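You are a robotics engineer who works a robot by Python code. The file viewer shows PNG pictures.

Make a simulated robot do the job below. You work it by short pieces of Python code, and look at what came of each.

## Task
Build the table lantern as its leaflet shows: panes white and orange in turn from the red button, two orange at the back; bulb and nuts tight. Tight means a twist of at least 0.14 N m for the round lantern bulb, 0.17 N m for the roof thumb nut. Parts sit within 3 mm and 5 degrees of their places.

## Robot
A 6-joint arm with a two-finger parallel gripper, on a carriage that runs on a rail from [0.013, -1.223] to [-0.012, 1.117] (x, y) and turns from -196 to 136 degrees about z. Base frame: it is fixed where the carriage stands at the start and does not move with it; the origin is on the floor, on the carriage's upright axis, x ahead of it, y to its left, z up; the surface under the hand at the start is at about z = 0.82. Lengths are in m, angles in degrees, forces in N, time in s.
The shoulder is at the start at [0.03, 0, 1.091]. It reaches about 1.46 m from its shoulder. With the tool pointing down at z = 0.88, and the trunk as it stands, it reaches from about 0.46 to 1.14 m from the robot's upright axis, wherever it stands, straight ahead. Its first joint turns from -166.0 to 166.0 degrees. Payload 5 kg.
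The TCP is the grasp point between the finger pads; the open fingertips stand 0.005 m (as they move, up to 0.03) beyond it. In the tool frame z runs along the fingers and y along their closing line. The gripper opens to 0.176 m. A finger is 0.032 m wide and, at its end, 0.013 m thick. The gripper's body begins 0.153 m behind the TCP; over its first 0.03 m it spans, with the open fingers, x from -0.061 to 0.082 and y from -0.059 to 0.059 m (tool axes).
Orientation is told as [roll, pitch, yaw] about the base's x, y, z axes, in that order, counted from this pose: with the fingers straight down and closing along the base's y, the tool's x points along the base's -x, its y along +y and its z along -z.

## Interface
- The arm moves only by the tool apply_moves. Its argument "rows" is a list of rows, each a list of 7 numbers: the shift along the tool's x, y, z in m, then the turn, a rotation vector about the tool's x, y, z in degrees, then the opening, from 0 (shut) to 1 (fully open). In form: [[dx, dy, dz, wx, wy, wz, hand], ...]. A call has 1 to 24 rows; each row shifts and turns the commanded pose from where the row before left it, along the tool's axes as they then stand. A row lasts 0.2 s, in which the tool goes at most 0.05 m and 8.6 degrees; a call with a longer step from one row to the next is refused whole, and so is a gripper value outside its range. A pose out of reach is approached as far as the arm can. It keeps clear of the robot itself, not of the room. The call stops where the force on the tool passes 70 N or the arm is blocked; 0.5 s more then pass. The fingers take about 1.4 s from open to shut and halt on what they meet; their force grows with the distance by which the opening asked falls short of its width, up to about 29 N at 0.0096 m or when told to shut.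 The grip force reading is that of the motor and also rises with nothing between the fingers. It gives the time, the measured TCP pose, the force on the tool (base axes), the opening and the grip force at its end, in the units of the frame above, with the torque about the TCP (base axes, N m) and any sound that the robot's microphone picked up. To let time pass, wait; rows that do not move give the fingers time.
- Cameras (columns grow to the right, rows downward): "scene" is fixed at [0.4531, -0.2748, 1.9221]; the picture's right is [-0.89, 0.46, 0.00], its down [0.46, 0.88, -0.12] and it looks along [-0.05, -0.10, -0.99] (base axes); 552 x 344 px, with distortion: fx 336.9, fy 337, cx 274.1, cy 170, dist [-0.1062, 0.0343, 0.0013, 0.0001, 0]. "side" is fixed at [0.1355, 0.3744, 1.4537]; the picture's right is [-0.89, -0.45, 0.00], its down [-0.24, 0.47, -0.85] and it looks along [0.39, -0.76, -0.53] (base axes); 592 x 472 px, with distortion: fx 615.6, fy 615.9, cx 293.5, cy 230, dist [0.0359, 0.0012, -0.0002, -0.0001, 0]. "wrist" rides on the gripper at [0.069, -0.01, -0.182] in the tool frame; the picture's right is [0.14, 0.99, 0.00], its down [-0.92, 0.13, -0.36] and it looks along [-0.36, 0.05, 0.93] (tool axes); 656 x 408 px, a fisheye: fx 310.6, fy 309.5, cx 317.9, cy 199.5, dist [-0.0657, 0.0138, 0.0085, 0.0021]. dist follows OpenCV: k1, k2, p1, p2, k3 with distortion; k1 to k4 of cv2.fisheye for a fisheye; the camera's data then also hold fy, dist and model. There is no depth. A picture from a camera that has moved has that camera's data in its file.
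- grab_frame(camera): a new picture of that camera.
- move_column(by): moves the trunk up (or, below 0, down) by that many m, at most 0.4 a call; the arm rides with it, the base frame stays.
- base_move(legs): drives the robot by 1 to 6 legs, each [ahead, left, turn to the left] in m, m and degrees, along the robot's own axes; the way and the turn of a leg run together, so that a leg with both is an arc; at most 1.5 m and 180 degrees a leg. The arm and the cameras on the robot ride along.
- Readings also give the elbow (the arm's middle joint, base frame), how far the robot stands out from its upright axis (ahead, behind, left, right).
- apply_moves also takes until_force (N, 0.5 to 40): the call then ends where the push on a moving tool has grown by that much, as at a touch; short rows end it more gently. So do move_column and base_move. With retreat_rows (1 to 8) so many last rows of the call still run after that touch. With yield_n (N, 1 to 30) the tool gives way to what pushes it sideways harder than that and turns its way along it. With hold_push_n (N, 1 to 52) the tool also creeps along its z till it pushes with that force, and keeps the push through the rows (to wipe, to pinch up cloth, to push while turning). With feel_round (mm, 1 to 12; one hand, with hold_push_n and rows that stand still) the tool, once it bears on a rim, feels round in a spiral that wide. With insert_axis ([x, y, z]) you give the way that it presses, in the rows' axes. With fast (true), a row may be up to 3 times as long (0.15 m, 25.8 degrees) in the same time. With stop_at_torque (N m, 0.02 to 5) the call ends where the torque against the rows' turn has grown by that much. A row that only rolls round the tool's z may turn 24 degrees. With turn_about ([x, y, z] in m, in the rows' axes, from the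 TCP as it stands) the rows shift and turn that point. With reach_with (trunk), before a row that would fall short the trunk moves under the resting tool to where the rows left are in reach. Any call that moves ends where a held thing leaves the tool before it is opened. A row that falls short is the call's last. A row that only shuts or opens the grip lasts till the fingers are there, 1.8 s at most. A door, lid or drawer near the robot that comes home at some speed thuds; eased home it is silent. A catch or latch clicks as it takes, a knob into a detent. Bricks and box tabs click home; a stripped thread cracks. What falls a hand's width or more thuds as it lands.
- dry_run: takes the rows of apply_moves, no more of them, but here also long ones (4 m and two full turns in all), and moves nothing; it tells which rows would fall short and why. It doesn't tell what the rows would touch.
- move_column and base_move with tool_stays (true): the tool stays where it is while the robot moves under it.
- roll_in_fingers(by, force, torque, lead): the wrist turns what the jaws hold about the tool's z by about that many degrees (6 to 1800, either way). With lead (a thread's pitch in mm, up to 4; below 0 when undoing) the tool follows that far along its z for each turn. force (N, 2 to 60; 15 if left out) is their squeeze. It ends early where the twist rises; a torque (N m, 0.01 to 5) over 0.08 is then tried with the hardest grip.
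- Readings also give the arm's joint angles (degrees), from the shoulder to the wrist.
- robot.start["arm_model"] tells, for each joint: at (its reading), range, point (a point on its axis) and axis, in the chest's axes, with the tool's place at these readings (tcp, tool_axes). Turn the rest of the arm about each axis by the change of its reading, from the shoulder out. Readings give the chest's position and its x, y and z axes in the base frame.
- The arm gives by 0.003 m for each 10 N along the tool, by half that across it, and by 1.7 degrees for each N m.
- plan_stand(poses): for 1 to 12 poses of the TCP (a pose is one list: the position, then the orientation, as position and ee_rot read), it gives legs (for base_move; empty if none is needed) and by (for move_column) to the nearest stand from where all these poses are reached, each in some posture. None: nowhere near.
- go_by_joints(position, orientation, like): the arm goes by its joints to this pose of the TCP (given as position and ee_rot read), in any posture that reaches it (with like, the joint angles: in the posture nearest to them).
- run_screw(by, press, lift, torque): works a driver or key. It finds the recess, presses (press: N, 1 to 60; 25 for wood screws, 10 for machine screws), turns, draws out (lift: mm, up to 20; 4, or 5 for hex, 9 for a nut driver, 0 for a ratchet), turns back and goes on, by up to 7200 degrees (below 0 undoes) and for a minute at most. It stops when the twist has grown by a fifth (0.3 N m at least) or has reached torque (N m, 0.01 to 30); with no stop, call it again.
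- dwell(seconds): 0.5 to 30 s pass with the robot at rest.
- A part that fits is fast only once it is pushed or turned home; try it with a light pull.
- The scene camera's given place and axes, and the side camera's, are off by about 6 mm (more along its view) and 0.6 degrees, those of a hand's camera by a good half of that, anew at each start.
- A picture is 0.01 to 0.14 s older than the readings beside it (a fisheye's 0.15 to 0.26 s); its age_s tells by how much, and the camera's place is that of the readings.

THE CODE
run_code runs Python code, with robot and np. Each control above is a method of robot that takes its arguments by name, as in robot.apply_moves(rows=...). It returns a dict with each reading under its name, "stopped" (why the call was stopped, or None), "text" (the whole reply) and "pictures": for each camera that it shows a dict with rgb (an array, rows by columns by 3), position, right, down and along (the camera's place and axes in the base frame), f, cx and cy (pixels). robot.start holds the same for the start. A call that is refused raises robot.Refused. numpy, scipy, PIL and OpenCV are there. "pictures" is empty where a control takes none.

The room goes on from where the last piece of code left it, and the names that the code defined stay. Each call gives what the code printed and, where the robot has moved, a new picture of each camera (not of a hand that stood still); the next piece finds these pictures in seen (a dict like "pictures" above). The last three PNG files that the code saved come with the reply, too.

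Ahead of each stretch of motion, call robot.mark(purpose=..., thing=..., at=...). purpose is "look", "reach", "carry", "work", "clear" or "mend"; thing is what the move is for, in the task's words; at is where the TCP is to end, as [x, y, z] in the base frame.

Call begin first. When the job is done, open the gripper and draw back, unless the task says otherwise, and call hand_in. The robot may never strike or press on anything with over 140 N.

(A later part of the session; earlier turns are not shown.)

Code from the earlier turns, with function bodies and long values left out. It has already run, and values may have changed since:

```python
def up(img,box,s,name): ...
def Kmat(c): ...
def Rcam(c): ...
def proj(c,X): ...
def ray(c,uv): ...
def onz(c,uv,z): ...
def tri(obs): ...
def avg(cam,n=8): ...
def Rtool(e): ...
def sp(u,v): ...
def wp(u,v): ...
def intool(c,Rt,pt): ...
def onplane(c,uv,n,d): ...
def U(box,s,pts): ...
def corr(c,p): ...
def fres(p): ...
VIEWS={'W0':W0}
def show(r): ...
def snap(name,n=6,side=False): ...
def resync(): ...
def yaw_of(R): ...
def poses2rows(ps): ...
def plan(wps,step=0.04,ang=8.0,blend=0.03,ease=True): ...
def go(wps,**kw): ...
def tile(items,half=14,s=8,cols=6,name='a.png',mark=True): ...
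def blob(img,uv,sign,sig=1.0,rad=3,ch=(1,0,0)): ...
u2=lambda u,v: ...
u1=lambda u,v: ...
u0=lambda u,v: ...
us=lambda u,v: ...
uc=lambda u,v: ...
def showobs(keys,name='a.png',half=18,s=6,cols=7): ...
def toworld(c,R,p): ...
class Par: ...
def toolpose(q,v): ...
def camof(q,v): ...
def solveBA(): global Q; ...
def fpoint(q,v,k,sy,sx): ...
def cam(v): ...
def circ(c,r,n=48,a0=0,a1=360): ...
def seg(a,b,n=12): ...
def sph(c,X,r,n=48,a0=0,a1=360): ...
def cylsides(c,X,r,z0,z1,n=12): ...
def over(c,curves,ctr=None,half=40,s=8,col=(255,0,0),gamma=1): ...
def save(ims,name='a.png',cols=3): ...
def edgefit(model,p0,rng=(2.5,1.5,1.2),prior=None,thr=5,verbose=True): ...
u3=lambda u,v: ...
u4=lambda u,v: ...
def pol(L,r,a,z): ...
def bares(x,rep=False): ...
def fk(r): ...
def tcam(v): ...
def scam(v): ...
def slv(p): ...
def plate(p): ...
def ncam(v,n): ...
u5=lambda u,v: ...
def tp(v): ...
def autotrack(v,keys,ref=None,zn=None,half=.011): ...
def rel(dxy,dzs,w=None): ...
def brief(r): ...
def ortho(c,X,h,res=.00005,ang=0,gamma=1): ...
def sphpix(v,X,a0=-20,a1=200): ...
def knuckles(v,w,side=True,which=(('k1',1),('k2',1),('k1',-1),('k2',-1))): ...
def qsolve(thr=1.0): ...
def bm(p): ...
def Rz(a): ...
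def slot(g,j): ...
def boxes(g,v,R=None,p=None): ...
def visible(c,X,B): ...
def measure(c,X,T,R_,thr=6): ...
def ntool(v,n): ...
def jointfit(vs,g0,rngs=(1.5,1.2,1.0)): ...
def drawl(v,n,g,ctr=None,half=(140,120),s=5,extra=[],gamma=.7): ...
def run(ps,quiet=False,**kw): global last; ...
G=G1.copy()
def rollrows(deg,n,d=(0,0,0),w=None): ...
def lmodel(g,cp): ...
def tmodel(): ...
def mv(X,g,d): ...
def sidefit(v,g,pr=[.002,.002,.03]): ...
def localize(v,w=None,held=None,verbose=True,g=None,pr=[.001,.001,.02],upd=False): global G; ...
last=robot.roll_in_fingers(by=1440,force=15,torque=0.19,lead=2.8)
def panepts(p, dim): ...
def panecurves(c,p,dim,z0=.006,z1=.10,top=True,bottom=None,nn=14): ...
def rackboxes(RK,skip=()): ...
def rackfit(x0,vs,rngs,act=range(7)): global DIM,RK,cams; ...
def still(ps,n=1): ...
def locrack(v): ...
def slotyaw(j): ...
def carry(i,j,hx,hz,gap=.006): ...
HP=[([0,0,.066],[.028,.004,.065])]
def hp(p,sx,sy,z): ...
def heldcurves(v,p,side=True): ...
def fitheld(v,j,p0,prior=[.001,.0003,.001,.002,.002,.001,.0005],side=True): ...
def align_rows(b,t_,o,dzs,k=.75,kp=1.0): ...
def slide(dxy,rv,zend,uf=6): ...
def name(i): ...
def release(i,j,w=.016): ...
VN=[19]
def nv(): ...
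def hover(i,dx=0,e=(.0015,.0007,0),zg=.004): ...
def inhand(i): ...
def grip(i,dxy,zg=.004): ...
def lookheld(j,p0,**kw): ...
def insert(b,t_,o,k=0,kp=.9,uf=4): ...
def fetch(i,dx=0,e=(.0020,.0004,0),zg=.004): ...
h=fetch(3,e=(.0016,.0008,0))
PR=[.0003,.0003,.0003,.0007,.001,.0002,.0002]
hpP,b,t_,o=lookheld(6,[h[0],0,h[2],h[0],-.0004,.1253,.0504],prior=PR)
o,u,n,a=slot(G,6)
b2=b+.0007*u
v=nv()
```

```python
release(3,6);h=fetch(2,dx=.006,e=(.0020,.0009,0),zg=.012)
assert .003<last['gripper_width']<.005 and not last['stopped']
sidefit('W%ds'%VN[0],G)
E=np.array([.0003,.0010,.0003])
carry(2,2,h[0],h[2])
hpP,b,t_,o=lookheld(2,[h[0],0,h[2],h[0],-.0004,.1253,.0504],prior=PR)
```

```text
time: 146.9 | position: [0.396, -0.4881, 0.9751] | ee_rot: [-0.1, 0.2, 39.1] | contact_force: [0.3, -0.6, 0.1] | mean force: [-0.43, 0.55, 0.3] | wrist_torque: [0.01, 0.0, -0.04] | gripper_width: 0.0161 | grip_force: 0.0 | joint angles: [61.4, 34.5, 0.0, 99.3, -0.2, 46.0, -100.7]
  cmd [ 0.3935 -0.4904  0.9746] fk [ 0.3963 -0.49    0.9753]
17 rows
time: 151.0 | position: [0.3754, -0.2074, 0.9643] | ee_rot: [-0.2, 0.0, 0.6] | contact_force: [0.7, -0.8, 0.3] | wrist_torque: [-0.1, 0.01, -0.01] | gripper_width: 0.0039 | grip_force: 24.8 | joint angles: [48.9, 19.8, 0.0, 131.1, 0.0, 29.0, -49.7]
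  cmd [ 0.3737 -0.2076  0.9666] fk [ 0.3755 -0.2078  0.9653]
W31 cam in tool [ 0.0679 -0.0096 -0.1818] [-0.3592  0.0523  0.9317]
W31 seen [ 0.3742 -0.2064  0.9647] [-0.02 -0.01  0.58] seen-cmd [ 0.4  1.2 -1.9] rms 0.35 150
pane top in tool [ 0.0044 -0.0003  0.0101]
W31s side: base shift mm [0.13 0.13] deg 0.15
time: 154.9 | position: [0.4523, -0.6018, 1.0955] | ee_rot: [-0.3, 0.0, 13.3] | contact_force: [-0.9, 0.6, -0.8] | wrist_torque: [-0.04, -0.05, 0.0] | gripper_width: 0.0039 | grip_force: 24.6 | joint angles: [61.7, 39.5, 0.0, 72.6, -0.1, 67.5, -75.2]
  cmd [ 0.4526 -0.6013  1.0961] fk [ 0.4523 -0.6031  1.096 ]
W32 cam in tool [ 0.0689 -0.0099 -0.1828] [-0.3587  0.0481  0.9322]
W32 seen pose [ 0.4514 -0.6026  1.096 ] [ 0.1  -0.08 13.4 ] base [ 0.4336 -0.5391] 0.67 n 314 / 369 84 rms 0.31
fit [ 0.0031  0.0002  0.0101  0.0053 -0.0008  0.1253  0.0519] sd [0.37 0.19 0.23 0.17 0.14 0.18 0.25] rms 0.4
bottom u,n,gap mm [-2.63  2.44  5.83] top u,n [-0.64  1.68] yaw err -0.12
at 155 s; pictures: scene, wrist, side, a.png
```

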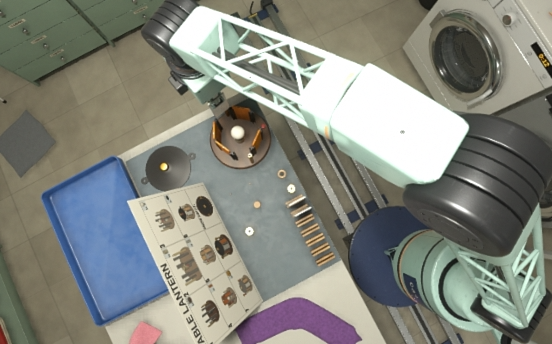

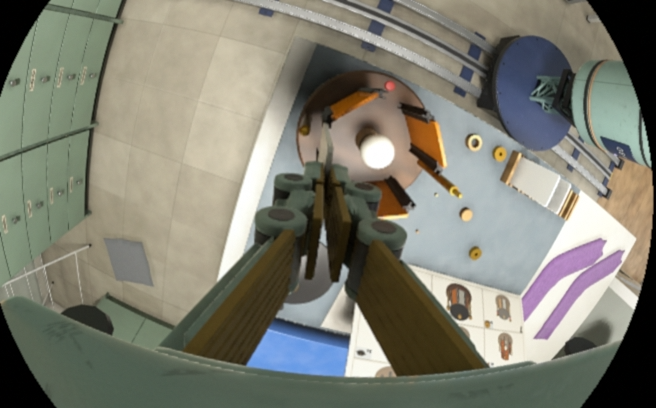

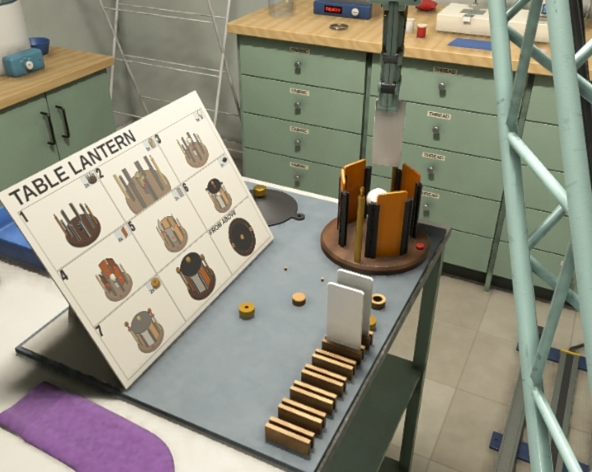

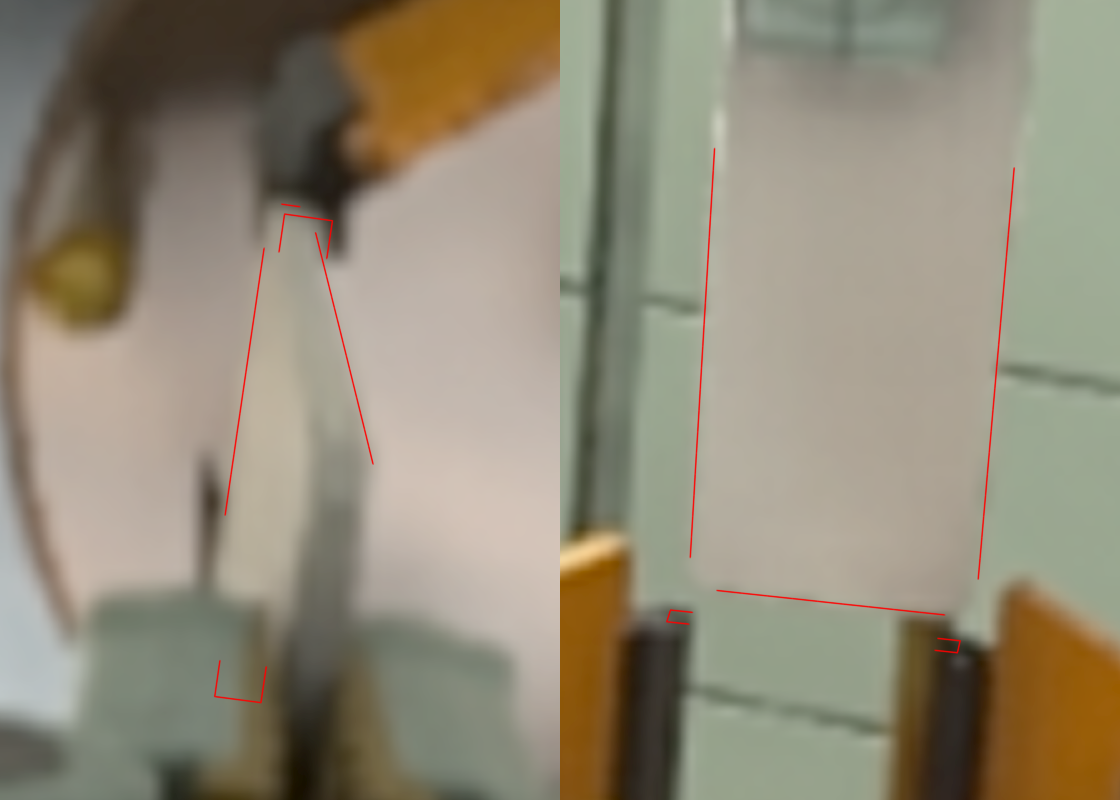

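```python
r=insert(b,t_,o,k=.3,kp=.9,uf=4.5)
v=nv();snap(v,side=True);localize(v,held=[([.004,0,.073],[.028,.004,.065])]);up(VIEWS[v+'s']['rgb'],(310,100,440,280),6,'b.png')
```

```text
shift mm [1.25 2.32 0.  ] turn [ 0.16 -0.24  0.  ]
time: 160.0 | position: [0.4541, -0.5982, 1.0131] | ee_rot: [-0.2, 0.3, 13.4] | contact_force: [-3.1, -2.1, 0.0] | wrist_torque: [-0.11, 0.19, 0.03] | gripper_width: 0.0039 | grip_force: 24.2 | joint angles: [61.3, 42.2, 0.0, 77.7, -0.4, 60.0, -74.8] | stopped in row 17: the force on the tool changed by as much as was asked; the commanded pose now lies on the row's line, as far along as the tool got
  cmd [ 0.4538 -0.599   1.0131] fk [ 0.4553 -0.5988  1.014 ]
went down mm 83.0 of 114.1
W33 cam in tool [ 0.0685 -0.0087 -0.1838] [-0.3575  0.05    0.9326]
W33 seen pose [ 0.4535 -0.5991  1.0126] [ 0.03  0.14 13.4 ] base [ 0.4334 -0.5392] 0.75 n 331 / 366 84 rms 0.29
at 160 s; pictures: scene, wrist, side, b.png
```

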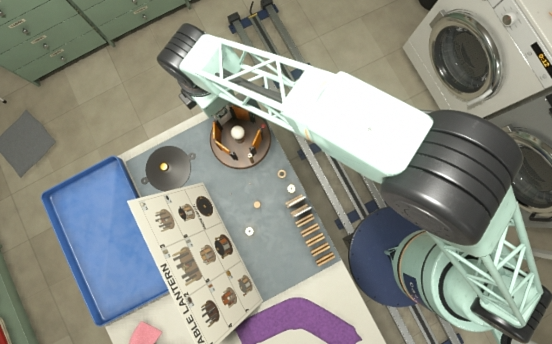

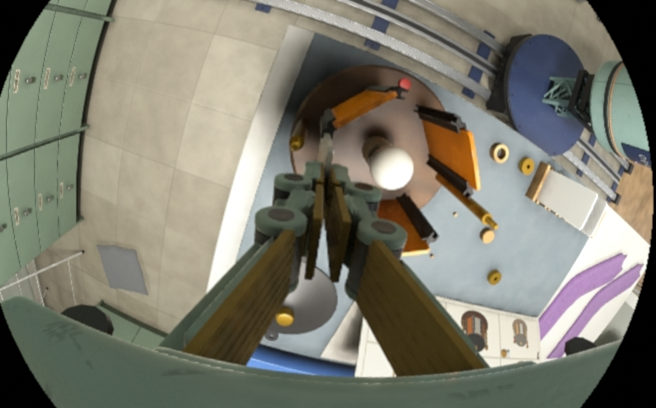

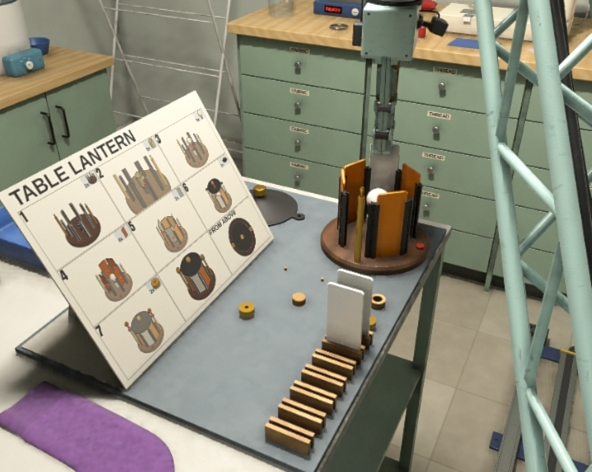

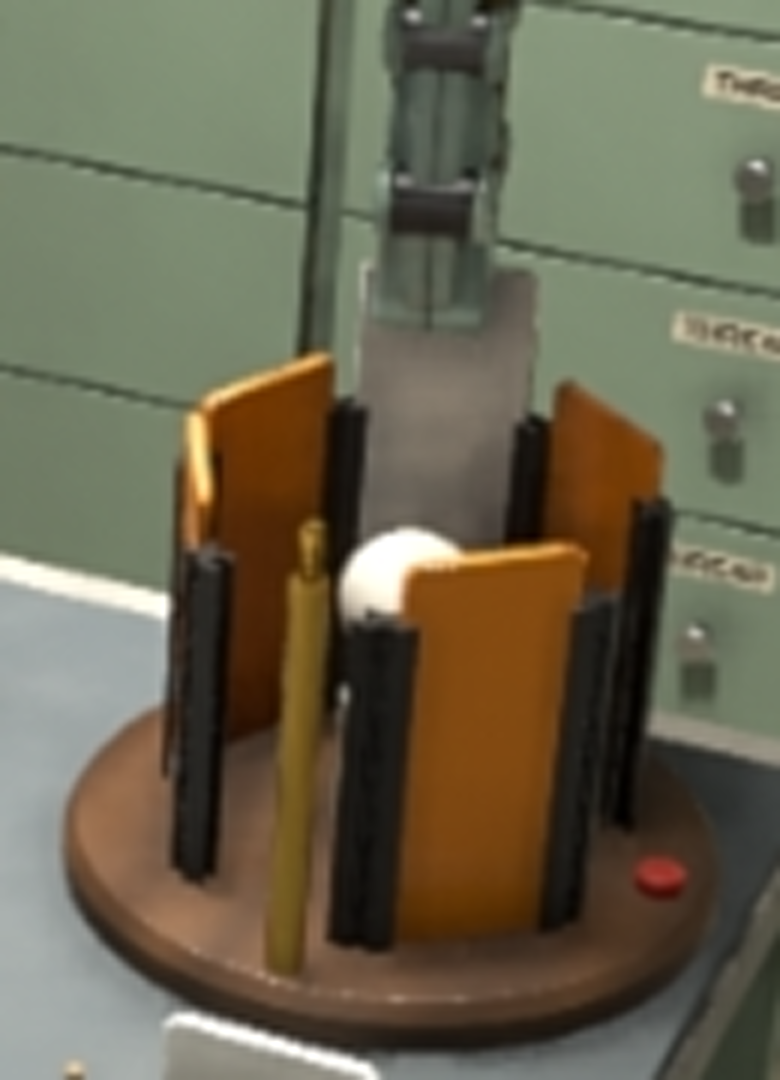

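```python
r=slide([-.0007,-.0005],[0,0,0],G[15]+.1253+.0101-.0028)
v=nv();snap(v,side=True);R,p,g=localize(v,held=[([.004,0,.073],[.028,.004,.065])]);up(VIEWS[v+'s']['rgb'],(310,100,440,280),6,'b.png');up(VIEWS[v]['rgb'],(250,90,390,230),6,'a.png')
print('rod in tool',R.T@(pol(g,g[10],-90,g[12])-p))
```

```text
time: 162.7 | position: [0.4526, -0.5985, 0.9827] | ee_rot: [0.0, -0.3, 13.3] | contact_force: [-0.1, 0.7, -0.6] | wrist_torque: [-0.01, 0.06, 0.0] | gripper_width: 0.0039 | grip_force: 25.4 | joint angles: [61.6, 43.5, 0.0, 79.2, 0.3, 57.2, -75.4] | stopped in row 9: the force on the tool changed by as much as was asked; the commanded pose now lies on the row's line, as far along as the tool got
  cmd [ 0.4531 -0.5995  0.9827] fk [ 0.4544 -0.5993  0.9825]
W34 cam in tool [ 0.0669 -0.0097 -0.182 ] [-0.3573  0.0486  0.9327]
W34 seen pose [ 0.4525 -0.5998  0.9816] [-0.02 -0.42 13.37] base [ 0.4331 -0.5392] 0.67 n 302 / 334 76 rms 0.28
rod in tool [ 0.0242 -0.0225 -0.009 ]
at 163 s; pictures: scene, wrist, side, b.png, a.png
```

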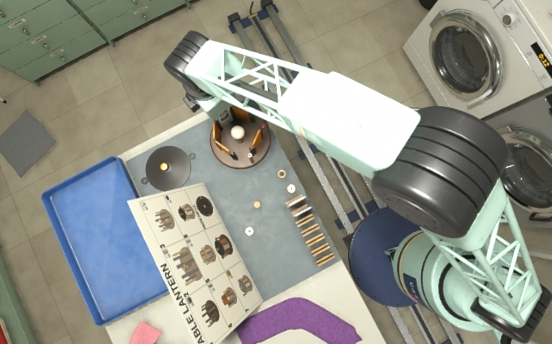

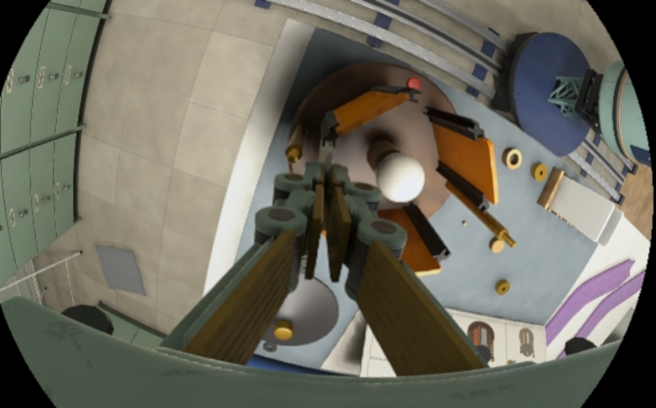

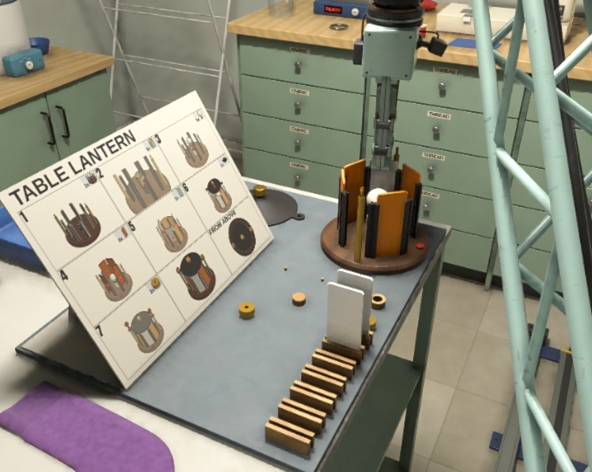

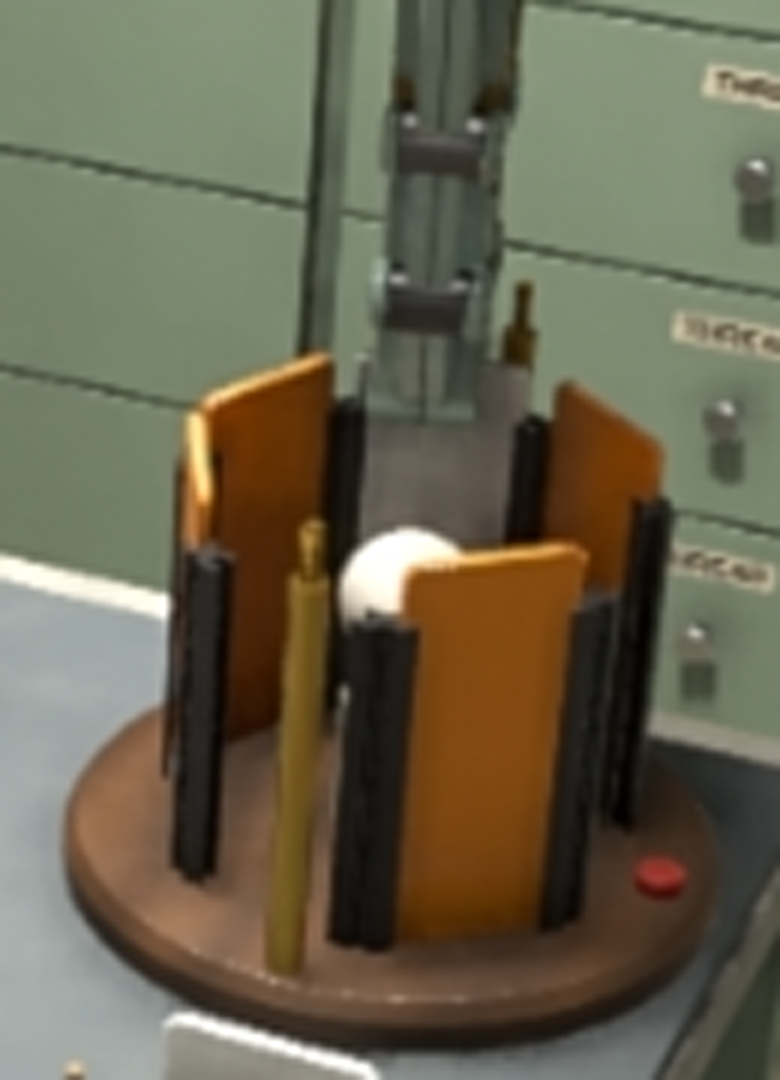

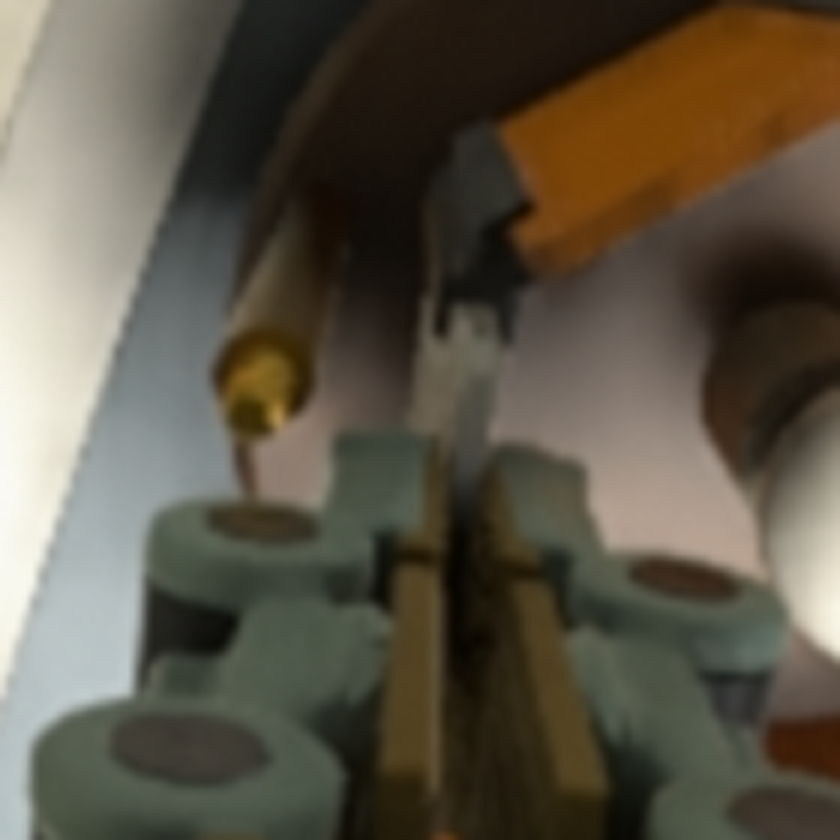

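```python
release(2,2,w=.0126);h=fetch(1,e=(.0012,.0010,0),zg=.005)
assert .003<last['gripper_width']<.005 and not last['stopped']
sidefit('W%ds'%VN[0],G)
E=np.array([.0003,.0006,.0003])
carry(1,0,h[0],h[2])
hpP,b,t_,o=lookheld(0,[h[0],0,h[2],h[0],-.0004,.1253,.0512],prior=PR)
```

```text
time: 163.2 | position: [0.4527, -0.5985, 0.9827] | ee_rot: [0.0, -0.2, 13.3] | contact_force: [0.3, -0.2, -0.1] | mean force: [0.37, -0.13, 0.15] | wrist_torque: [0.01, -0.02, 0.0] | gripper_width: 0.0128 | grip_force: 0.0 | joint angles: [61.6, 43.5, 0.0, 79.2, 0.2, 57.1, -75.4]
  cmd [ 0.4531 -0.5995  0.9827] fk [ 0.4543 -0.6     0.9825]
19 rows
time: 167.9 | position: [0.3726, -0.2413, 0.9563] | ee_rot: [-0.4, -0.4, 0.8] | contact_force: [0.6, -1.1, 0.6] | wrist_torque: [-0.15, 0.0, -0.03] | gripper_width: 0.0042 | grip_force: 24.3 | joint angles: [51.6, 21.7, 0.0, 128.9, 0.1, 28.9, -52.6]
  cmd [ 0.3689 -0.2416  0.9596] fk [ 0.3712 -0.2424  0.9577]
W35 cam in tool [ 0.0696 -0.0089 -0.1836] [-0.3592  0.0495  0.932 ]
W35 seen [ 0.3705 -0.2405  0.9564] [-0.36 -0.4   0.67] seen-cmd [ 1.6  1.1 -3.2] rms 0.37 125
pane top in tool [ 0.0004 -0.0001  0.0018]
W35s side: base shift mm [0.25 0.2 ] deg 0.17
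time: 172.0 | position: [0.3698, -0.5381, 1.0875] | ee_rot: [0.2, -0.4, -89.2] | contact_force: [-0.2, 0.4, -0.8] | wrist_torque: [-0.06, -0.05, 0.0] | gripper_width: 0.0042 | grip_force: 24.3 | joint angles: [64.8, 31.7, 0.0, 89.0, 0.1, 58.9, 24.2]
  cmd [ 0.3693 -0.5409  1.0878] fk [ 0.3701 -0.5397  1.0861]
W36 cam in tool [ 0.0662 -0.0086 -0.1816] [-0.3588  0.0504  0.932 ]
W36 seen pose [ 0.3697 -0.5402  1.0883] [  0.17  -0.44 -89.33] base [ 0.4337 -0.5391] 0.63 n 211 / 251 44 rms 0.29
fit [ 0.0004  0.0001  0.0034  0.002  -0.0008  0.1255  0.0513] sd [0.29 0.16 0.67 0.24 0.11 0.31 0.2 ] rms 0.32
bottom u,n,gap mm [-0.58  0.37  4.6 ] top u,n [ 0.  -0.2] yaw err 0.03
at 172 s; pictures: scene, wrist, side, a.png
```

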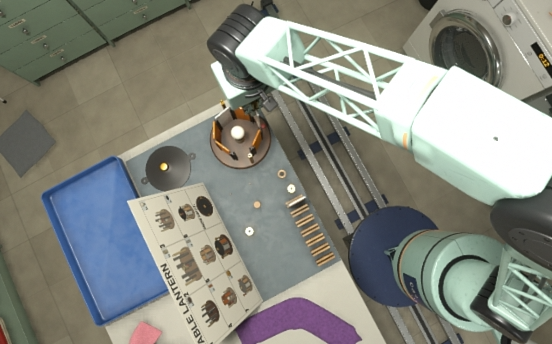

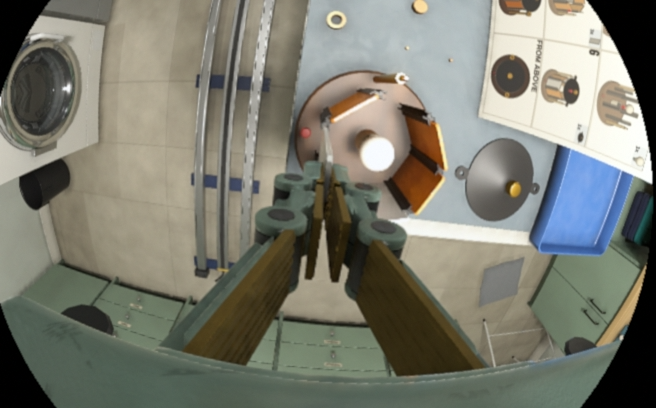

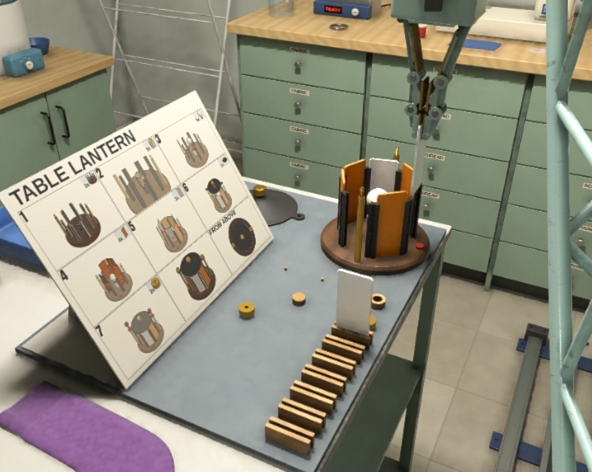

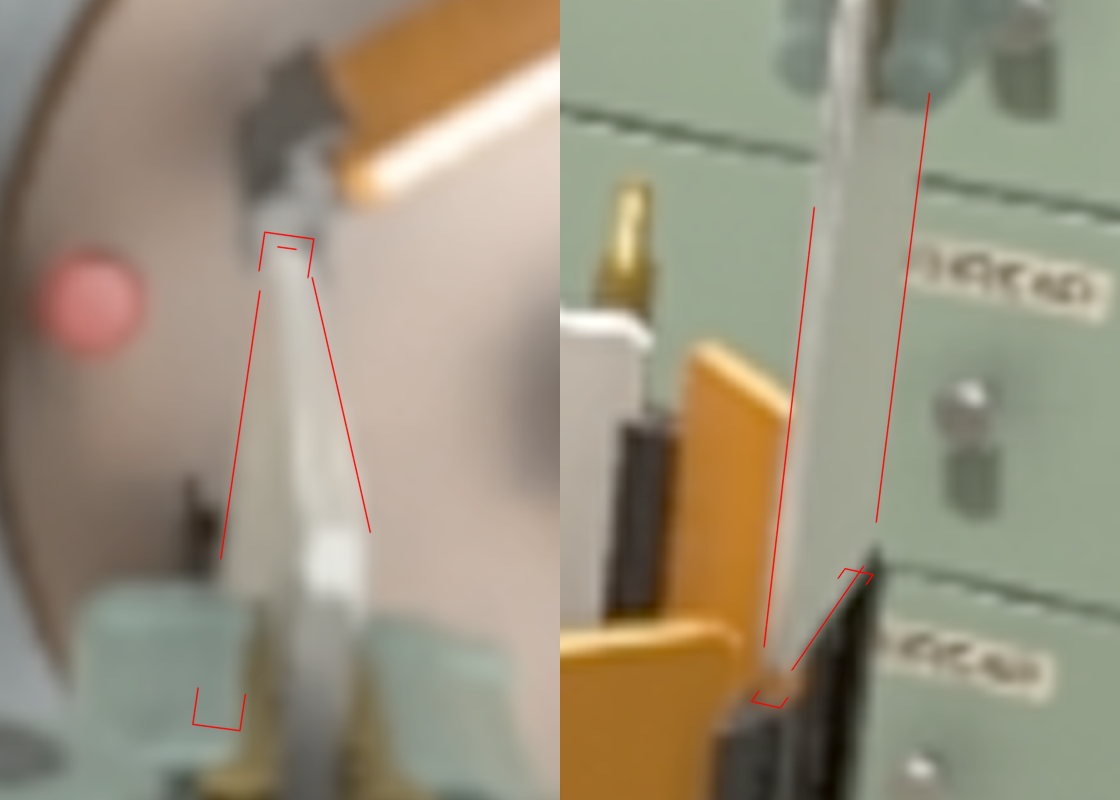

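```python
r=insert(b+[0,0,.0008],t_,o,k=0,kp=.6,uf=5.5)
v=nv();snap(v,side=True);localize(v,held=HP);up(VIEWS[v+'s']['rgb'],(310,100,450,280),6,'b.png')
```

```text
shift mm [ 0.23 -0.35  0.  ] turn [-0. -0.  0.]
time: 178.6 | position: [0.3704, -0.5402, 0.9735] | ee_rot: [0.2, -0.3, -89.3] | contact_force: [-0.2, 0.0, 0.9] | wrist_torque: [-0.01, 0.05, 0.02] | gripper_width: 0.0042 | grip_force: 24.7 | joint angles: [64.8, 36.8, 0.0, 94.4, 0.1, 48.4, 24.2] | stopped in row 22: the force on the tool changed by as much as was asked; the commanded pose now lies on the row's line, as far along as the tool got
  cmd [ 0.3695 -0.5412  0.9735] fk [ 0.3708 -0.5411  0.9757]
went down mm 114.3 of 113.7
W37 cam in tool [ 0.0692 -0.0085 -0.1845] [-0.358   0.0505  0.9324]
W37 seen pose [ 0.37   -0.5404  0.9742] [  0.37  -0.42 -89.28] base [ 0.4333 -0.5387] 0.66 n 192 / 205 8 rms 0.31
at 179 s; pictures: scene, wrist, side, b.png
```

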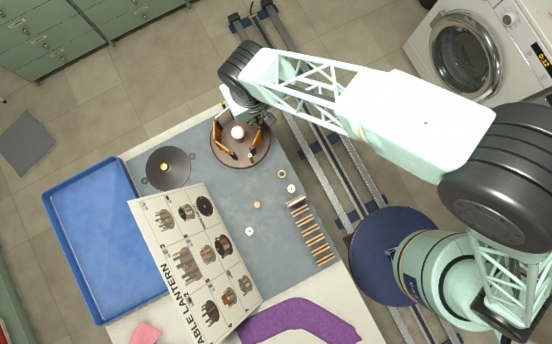

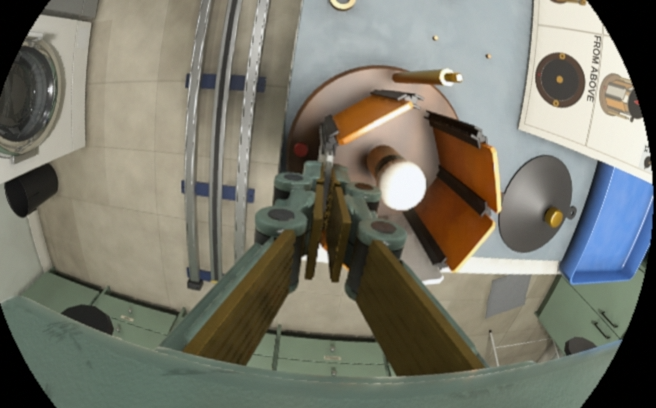

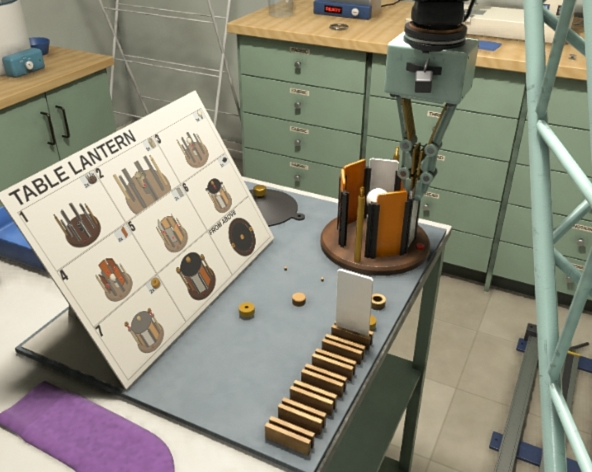

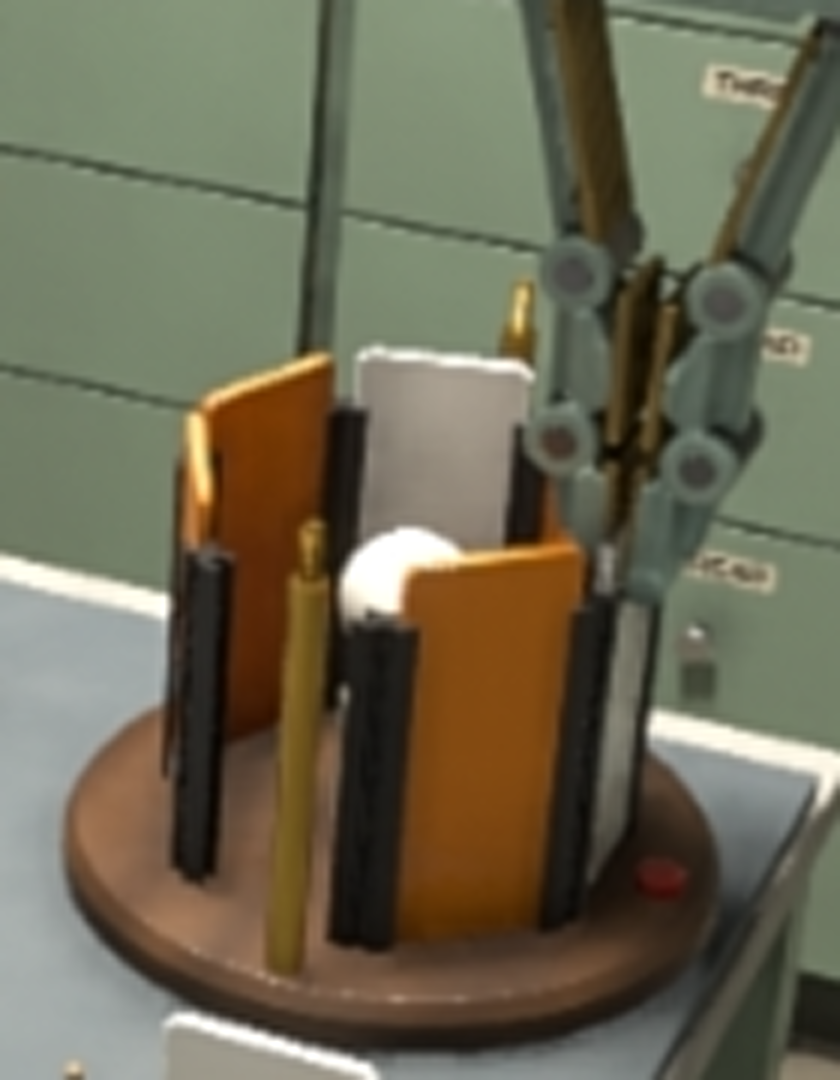

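```python
release(1,0);h=fetch(0,dx=.0055,e=(.0013,.0010,0),zg=.0125)
assert .003<last['gripper_width']<.005 and not last['stopped']
sidefit('W%ds'%VN[0],G)
E=np.array([.0002,.0007,.0003])
carry(0,5,h[0],h[2],gap=.007)
hpP,b,t_,o=lookheld(5,[h[0],0,h[2],h[0],-.0005,.1253,.0512],prior=PR)
```

```text
time: 179.3 | position: [0.3703, -0.5403, 0.9735] | ee_rot: [0.2, -0.3, -89.3] | contact_force: [-0.2, 0.1, 0.4] | mean force: [-0.14, -0.17, -0.03] | wrist_torque: [-0.02, 0.0, 0.01] | gripper_width: 0.016 | grip_force: 0.0 | joint angles: [64.8, 36.8, 0.0, 94.4, 0.1, 48.4, 24.2]
  cmd [ 0.3695 -0.5412  0.9735] fk [ 0.3707 -0.5412  0.9757]
21 rows
time: 184.4 | position: [0.3781, -0.2745, 0.9679] | ee_rot: [-0.2, 0.1, 0.6] | contact_force: [0.7, -0.1, 0.8] | wrist_torque: [-0.08, 0.0, 0.03] | gripper_width: 0.004 | grip_force: 24.5 | joint angles: [53.0, 22.7, 0.0, 124.6, -0.3, 32.6, -53.5]
  cmd [ 0.3747 -0.2755  0.9671] fk [ 0.3773 -0.2751  0.9689]
W38 cam in tool [ 0.0687 -0.0096 -0.1835] [-0.3595  0.0504  0.9318]
W38 seen [ 0.3758 -0.2743  0.9681] [-0.06  0.05  0.63] seen-cmd [1.1 1.2 1. ] rms 0.38 131
pane top in tool [ 0.0053 -0.0001  0.0135]
W38s side: base shift mm [0.06 0.14] deg -0.05
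time: 187.6 | position: [0.4532, -0.479, 1.1014] | ee_rot: [-0.4, -0.1, -12.4] | contact_force: [1.7, 0.8, -0.1] | wrist_torque: [0.02, -0.04, 0.01] | gripper_width: 0.004 | grip_force: 24.4 | joint angles: [57.3, 30.1, 0.0, 89.9, -0.2, 59.8, -45.1]
  cmd [ 0.4522 -0.4783  1.1005] fk [ 0.4543 -0.478   1.1017]
W39 cam in tool [ 0.0675 -0.0084 -0.1835] [-0.3592  0.0509  0.9319]
W39 seen pose [ 0.4538 -0.4775  1.1023] [ -0.32  -0.34 -12.36] base [ 0.4336 -0.5392] 0.69 n 299 / 357 112 rms 0.29
fit [ 0.0052 -0.0003  0.0138  0.0055 -0.0014  0.1254  0.0513] sd [0.26 0.25 0.28 0.18 0.11 0.21 0.19] rms 0.33
bottom u,n,gap mm [-2.04 -1.75  8.3 ] top u,n [-1.65  0.13] yaw err -0.19
at 188 s; pictures: scene, wrist, side, a.png
```

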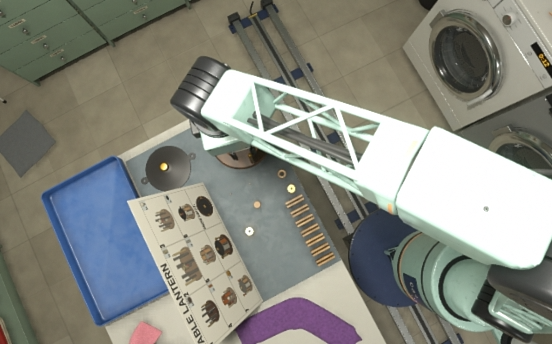

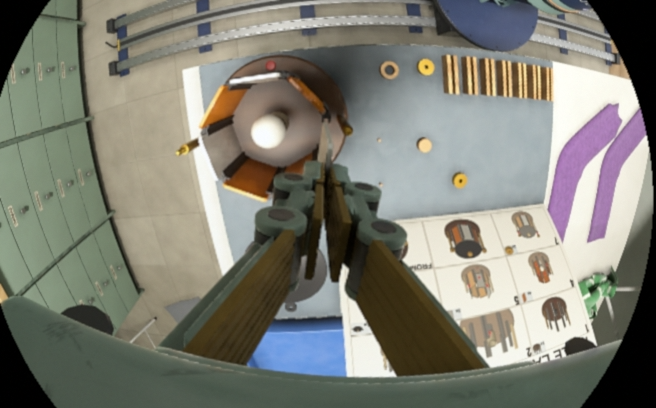

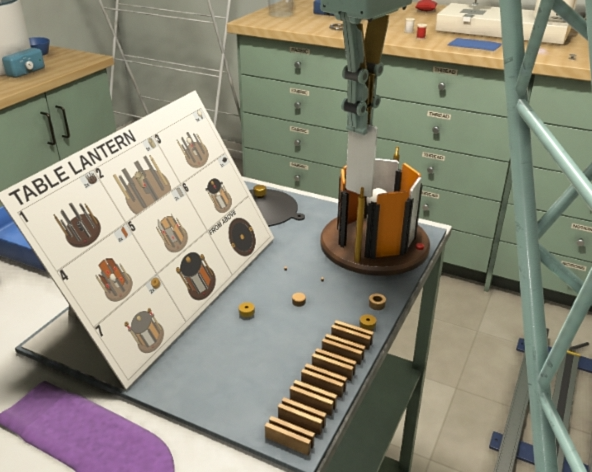

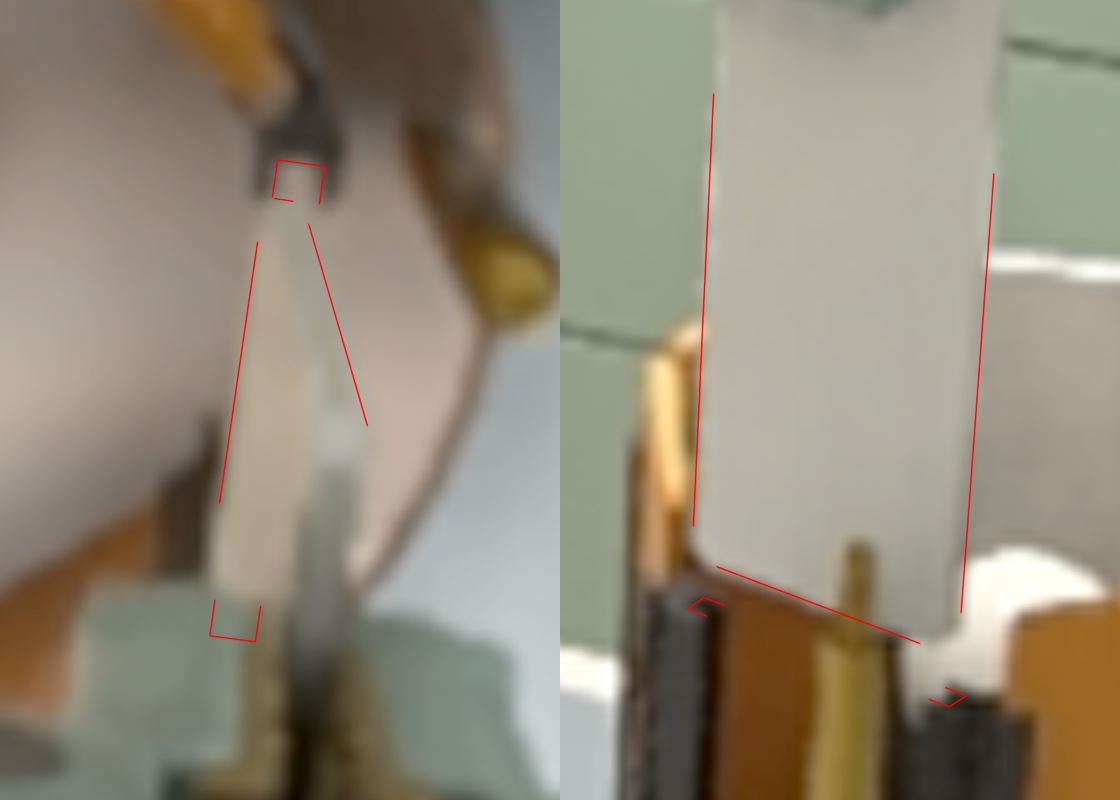

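```python
r=insert(b,t_,o,k=.5,kp=.8,uf=5)
v=nv();snap(v,side=True);R,p,g=localize(v,held=[([.005,0,.076],[.028,.004,.065])]);up(VIEWS[v+'s']['rgb'],(310,100,450,280),6,'b.png')
print('rod in tool',R.T@(pol(g,g[10],90,g[12])-p))
```

```text
shift mm [-1.31  0.73  0.  ] turn [ 0.44 -0.    0.  ]
time: 192.9 | position: [0.4528, -0.4773, 1.0084] | ee_rot: [0.2, 0.0, -12.3] | contact_force: [2.4, -1.5, 0.0] | wrist_torque: [-0.06, -0.11, 0.04] | gripper_width: 0.004 | grip_force: 24.3 | joint angles: [57.5, 34.1, 0.0, 94.9, 0.4, 51.1, -45.7] | stopped in row 18: the force on the tool changed by as much as was asked; the commanded pose now lies on the row's line, as far along as the tool got
  cmd [ 0.4509 -0.4776  1.0084] fk [ 0.4538 -0.4772  1.0101]
went down mm 92.1 of 116.6
W40 cam in tool [ 0.0684 -0.009  -0.1828] [-0.3606  0.0522  0.9313]
W40 seen pose [ 0.4517 -0.4772  1.0092] [  0.46  -0.25 -12.32] base [ 0.4333 -0.5391] 0.64 n 287 / 331 112 rms 0.28
rod in tool [0.0246 0.0213 0.0189]
at 193 s; pictures: scene, wrist, side, b.png
```

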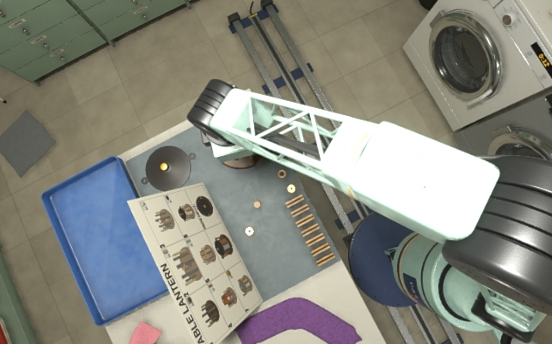

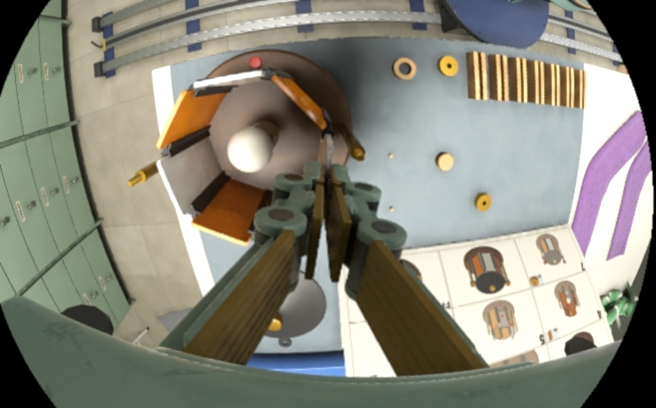

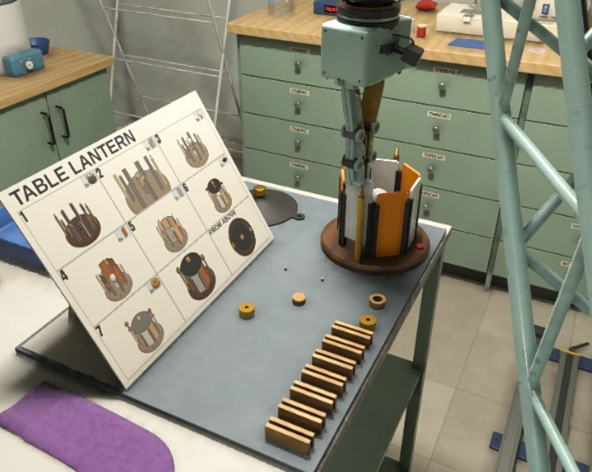

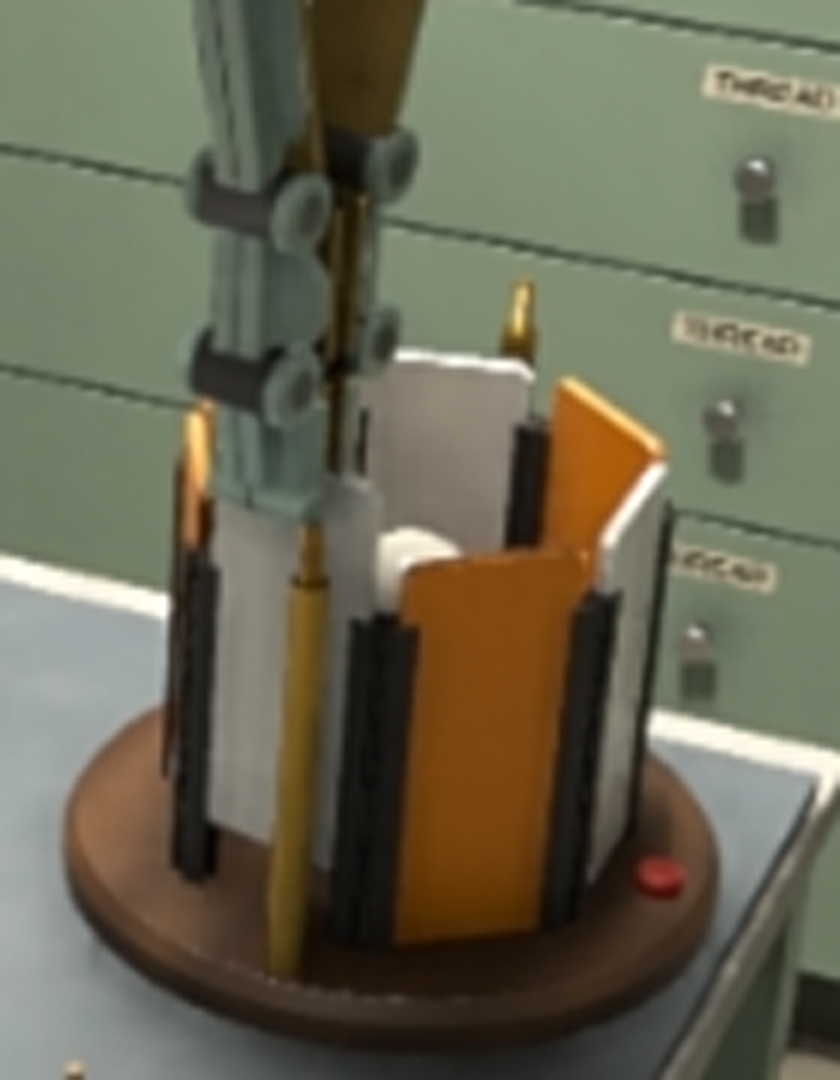

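```python
r=slide([.0006,-.0003],[0,0,0],G[15]+.1253+.0137-.003)
v=nv();snap(v,side=True);R,p,g=localize(v,held=[([.005,0,.076],[.028,.004,.065])]);up(VIEWS[v+'s']['rgb'],(310,100,450,280),6,'b.png')
# roof: cx,cy,yaw,zear,Rrim,Rear_pos,rear,zknob,rknob,rhole
def roofcurves(p,c=None,knob=True):
    o=[circ([p[0],p[1],p[3]],p[4],40,np.degrees(p[2])+a,np.degrees(p[2])+a+156) for a in(12,192)]
    for a in(0,180):o.append(circ(pol(p,p[5],a,p[3]),p[6],20,np.degrees(p[2])+a-105,np.degrees(p[2])+a+105))
    if knob:o+=cylsides(c,p[:2],p[8],p[7]-.013,p[7]-.003,6)
    return o
def roofmodel(p,vs):
    o=[]
    for v in vs:
        c=CC[v];cu=roofcurves(p,c);o+=[(c,cu[i]) for i in vs[v]]
    return o
vs={'W0':range(6),'W17':range(6),'W19':range(6),'W29':range(6),'W36':range(6),'W14':range(6),'W7':(0,2,4,5),'W1':(0,2,4,5),'S0':(2,4,5)}
CC={v:cam(v) for v in vs}
pR=edgefit(lambda p:roofmodel(p,vs),[.688,-.562,.009,.832,.0745,.088,.011,.875,.0125],rng=(2.5,1.5,1))
save([over(CC[v],roofcurves(pR,CC[v])+[circ([*pR[:2],pR[7]],pR[8]-.001),circ([*pR[:2],.859],pR[8])]+[circ(pol(pR,pR[5],a,pR[3]),.0038) for a in(0,180)],half=62,s=4,gamma=.7) for v in('W0','W19','W14','W7','W29','S0')])
```

```text
time: 195.2 | position: [0.4531, -0.4764, 0.985] | ee_rot: [0.3, 0.0, -12.4] | contact_force: [0.6, 0.7, 0.8] | wrist_torque: [0.03, 0.03, -0.01] | gripper_width: 0.004 | grip_force: 24.6 | joint angles: [57.5, 35.4, 0.0, 95.8, 0.3, 49.1, -45.6] | stopped in row 7: the force on the tool changed by as much as was asked; the commanded pose now lies on the row's line, as far along as the tool got
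  cmd [ 0.4515 -0.4779  0.985 ] fk [ 0.4534 -0.4775  0.9859]
W41 cam in tool [ 0.0668 -0.0099 -0.1834] [-0.3581  0.0511  0.9323]
W41 seen pose [ 0.4519 -0.4777  0.9861] [  0.46  -0.12 -12.37] base [ 0.4332 -0.5394] 0.67 n 273 / 314 112 rms 0.27
fit [ 0.689  -0.5609  0.0107  0.8315  0.0764  0.0888  0.0117  0.8735  0.0101] sd [ 0.08  0.03  0.67  0.12  0.04  0.11  0.07 21.21  0.15] rms 0.4
at 195 s; pictures: scene, wrist, side, b.png, a.png
```

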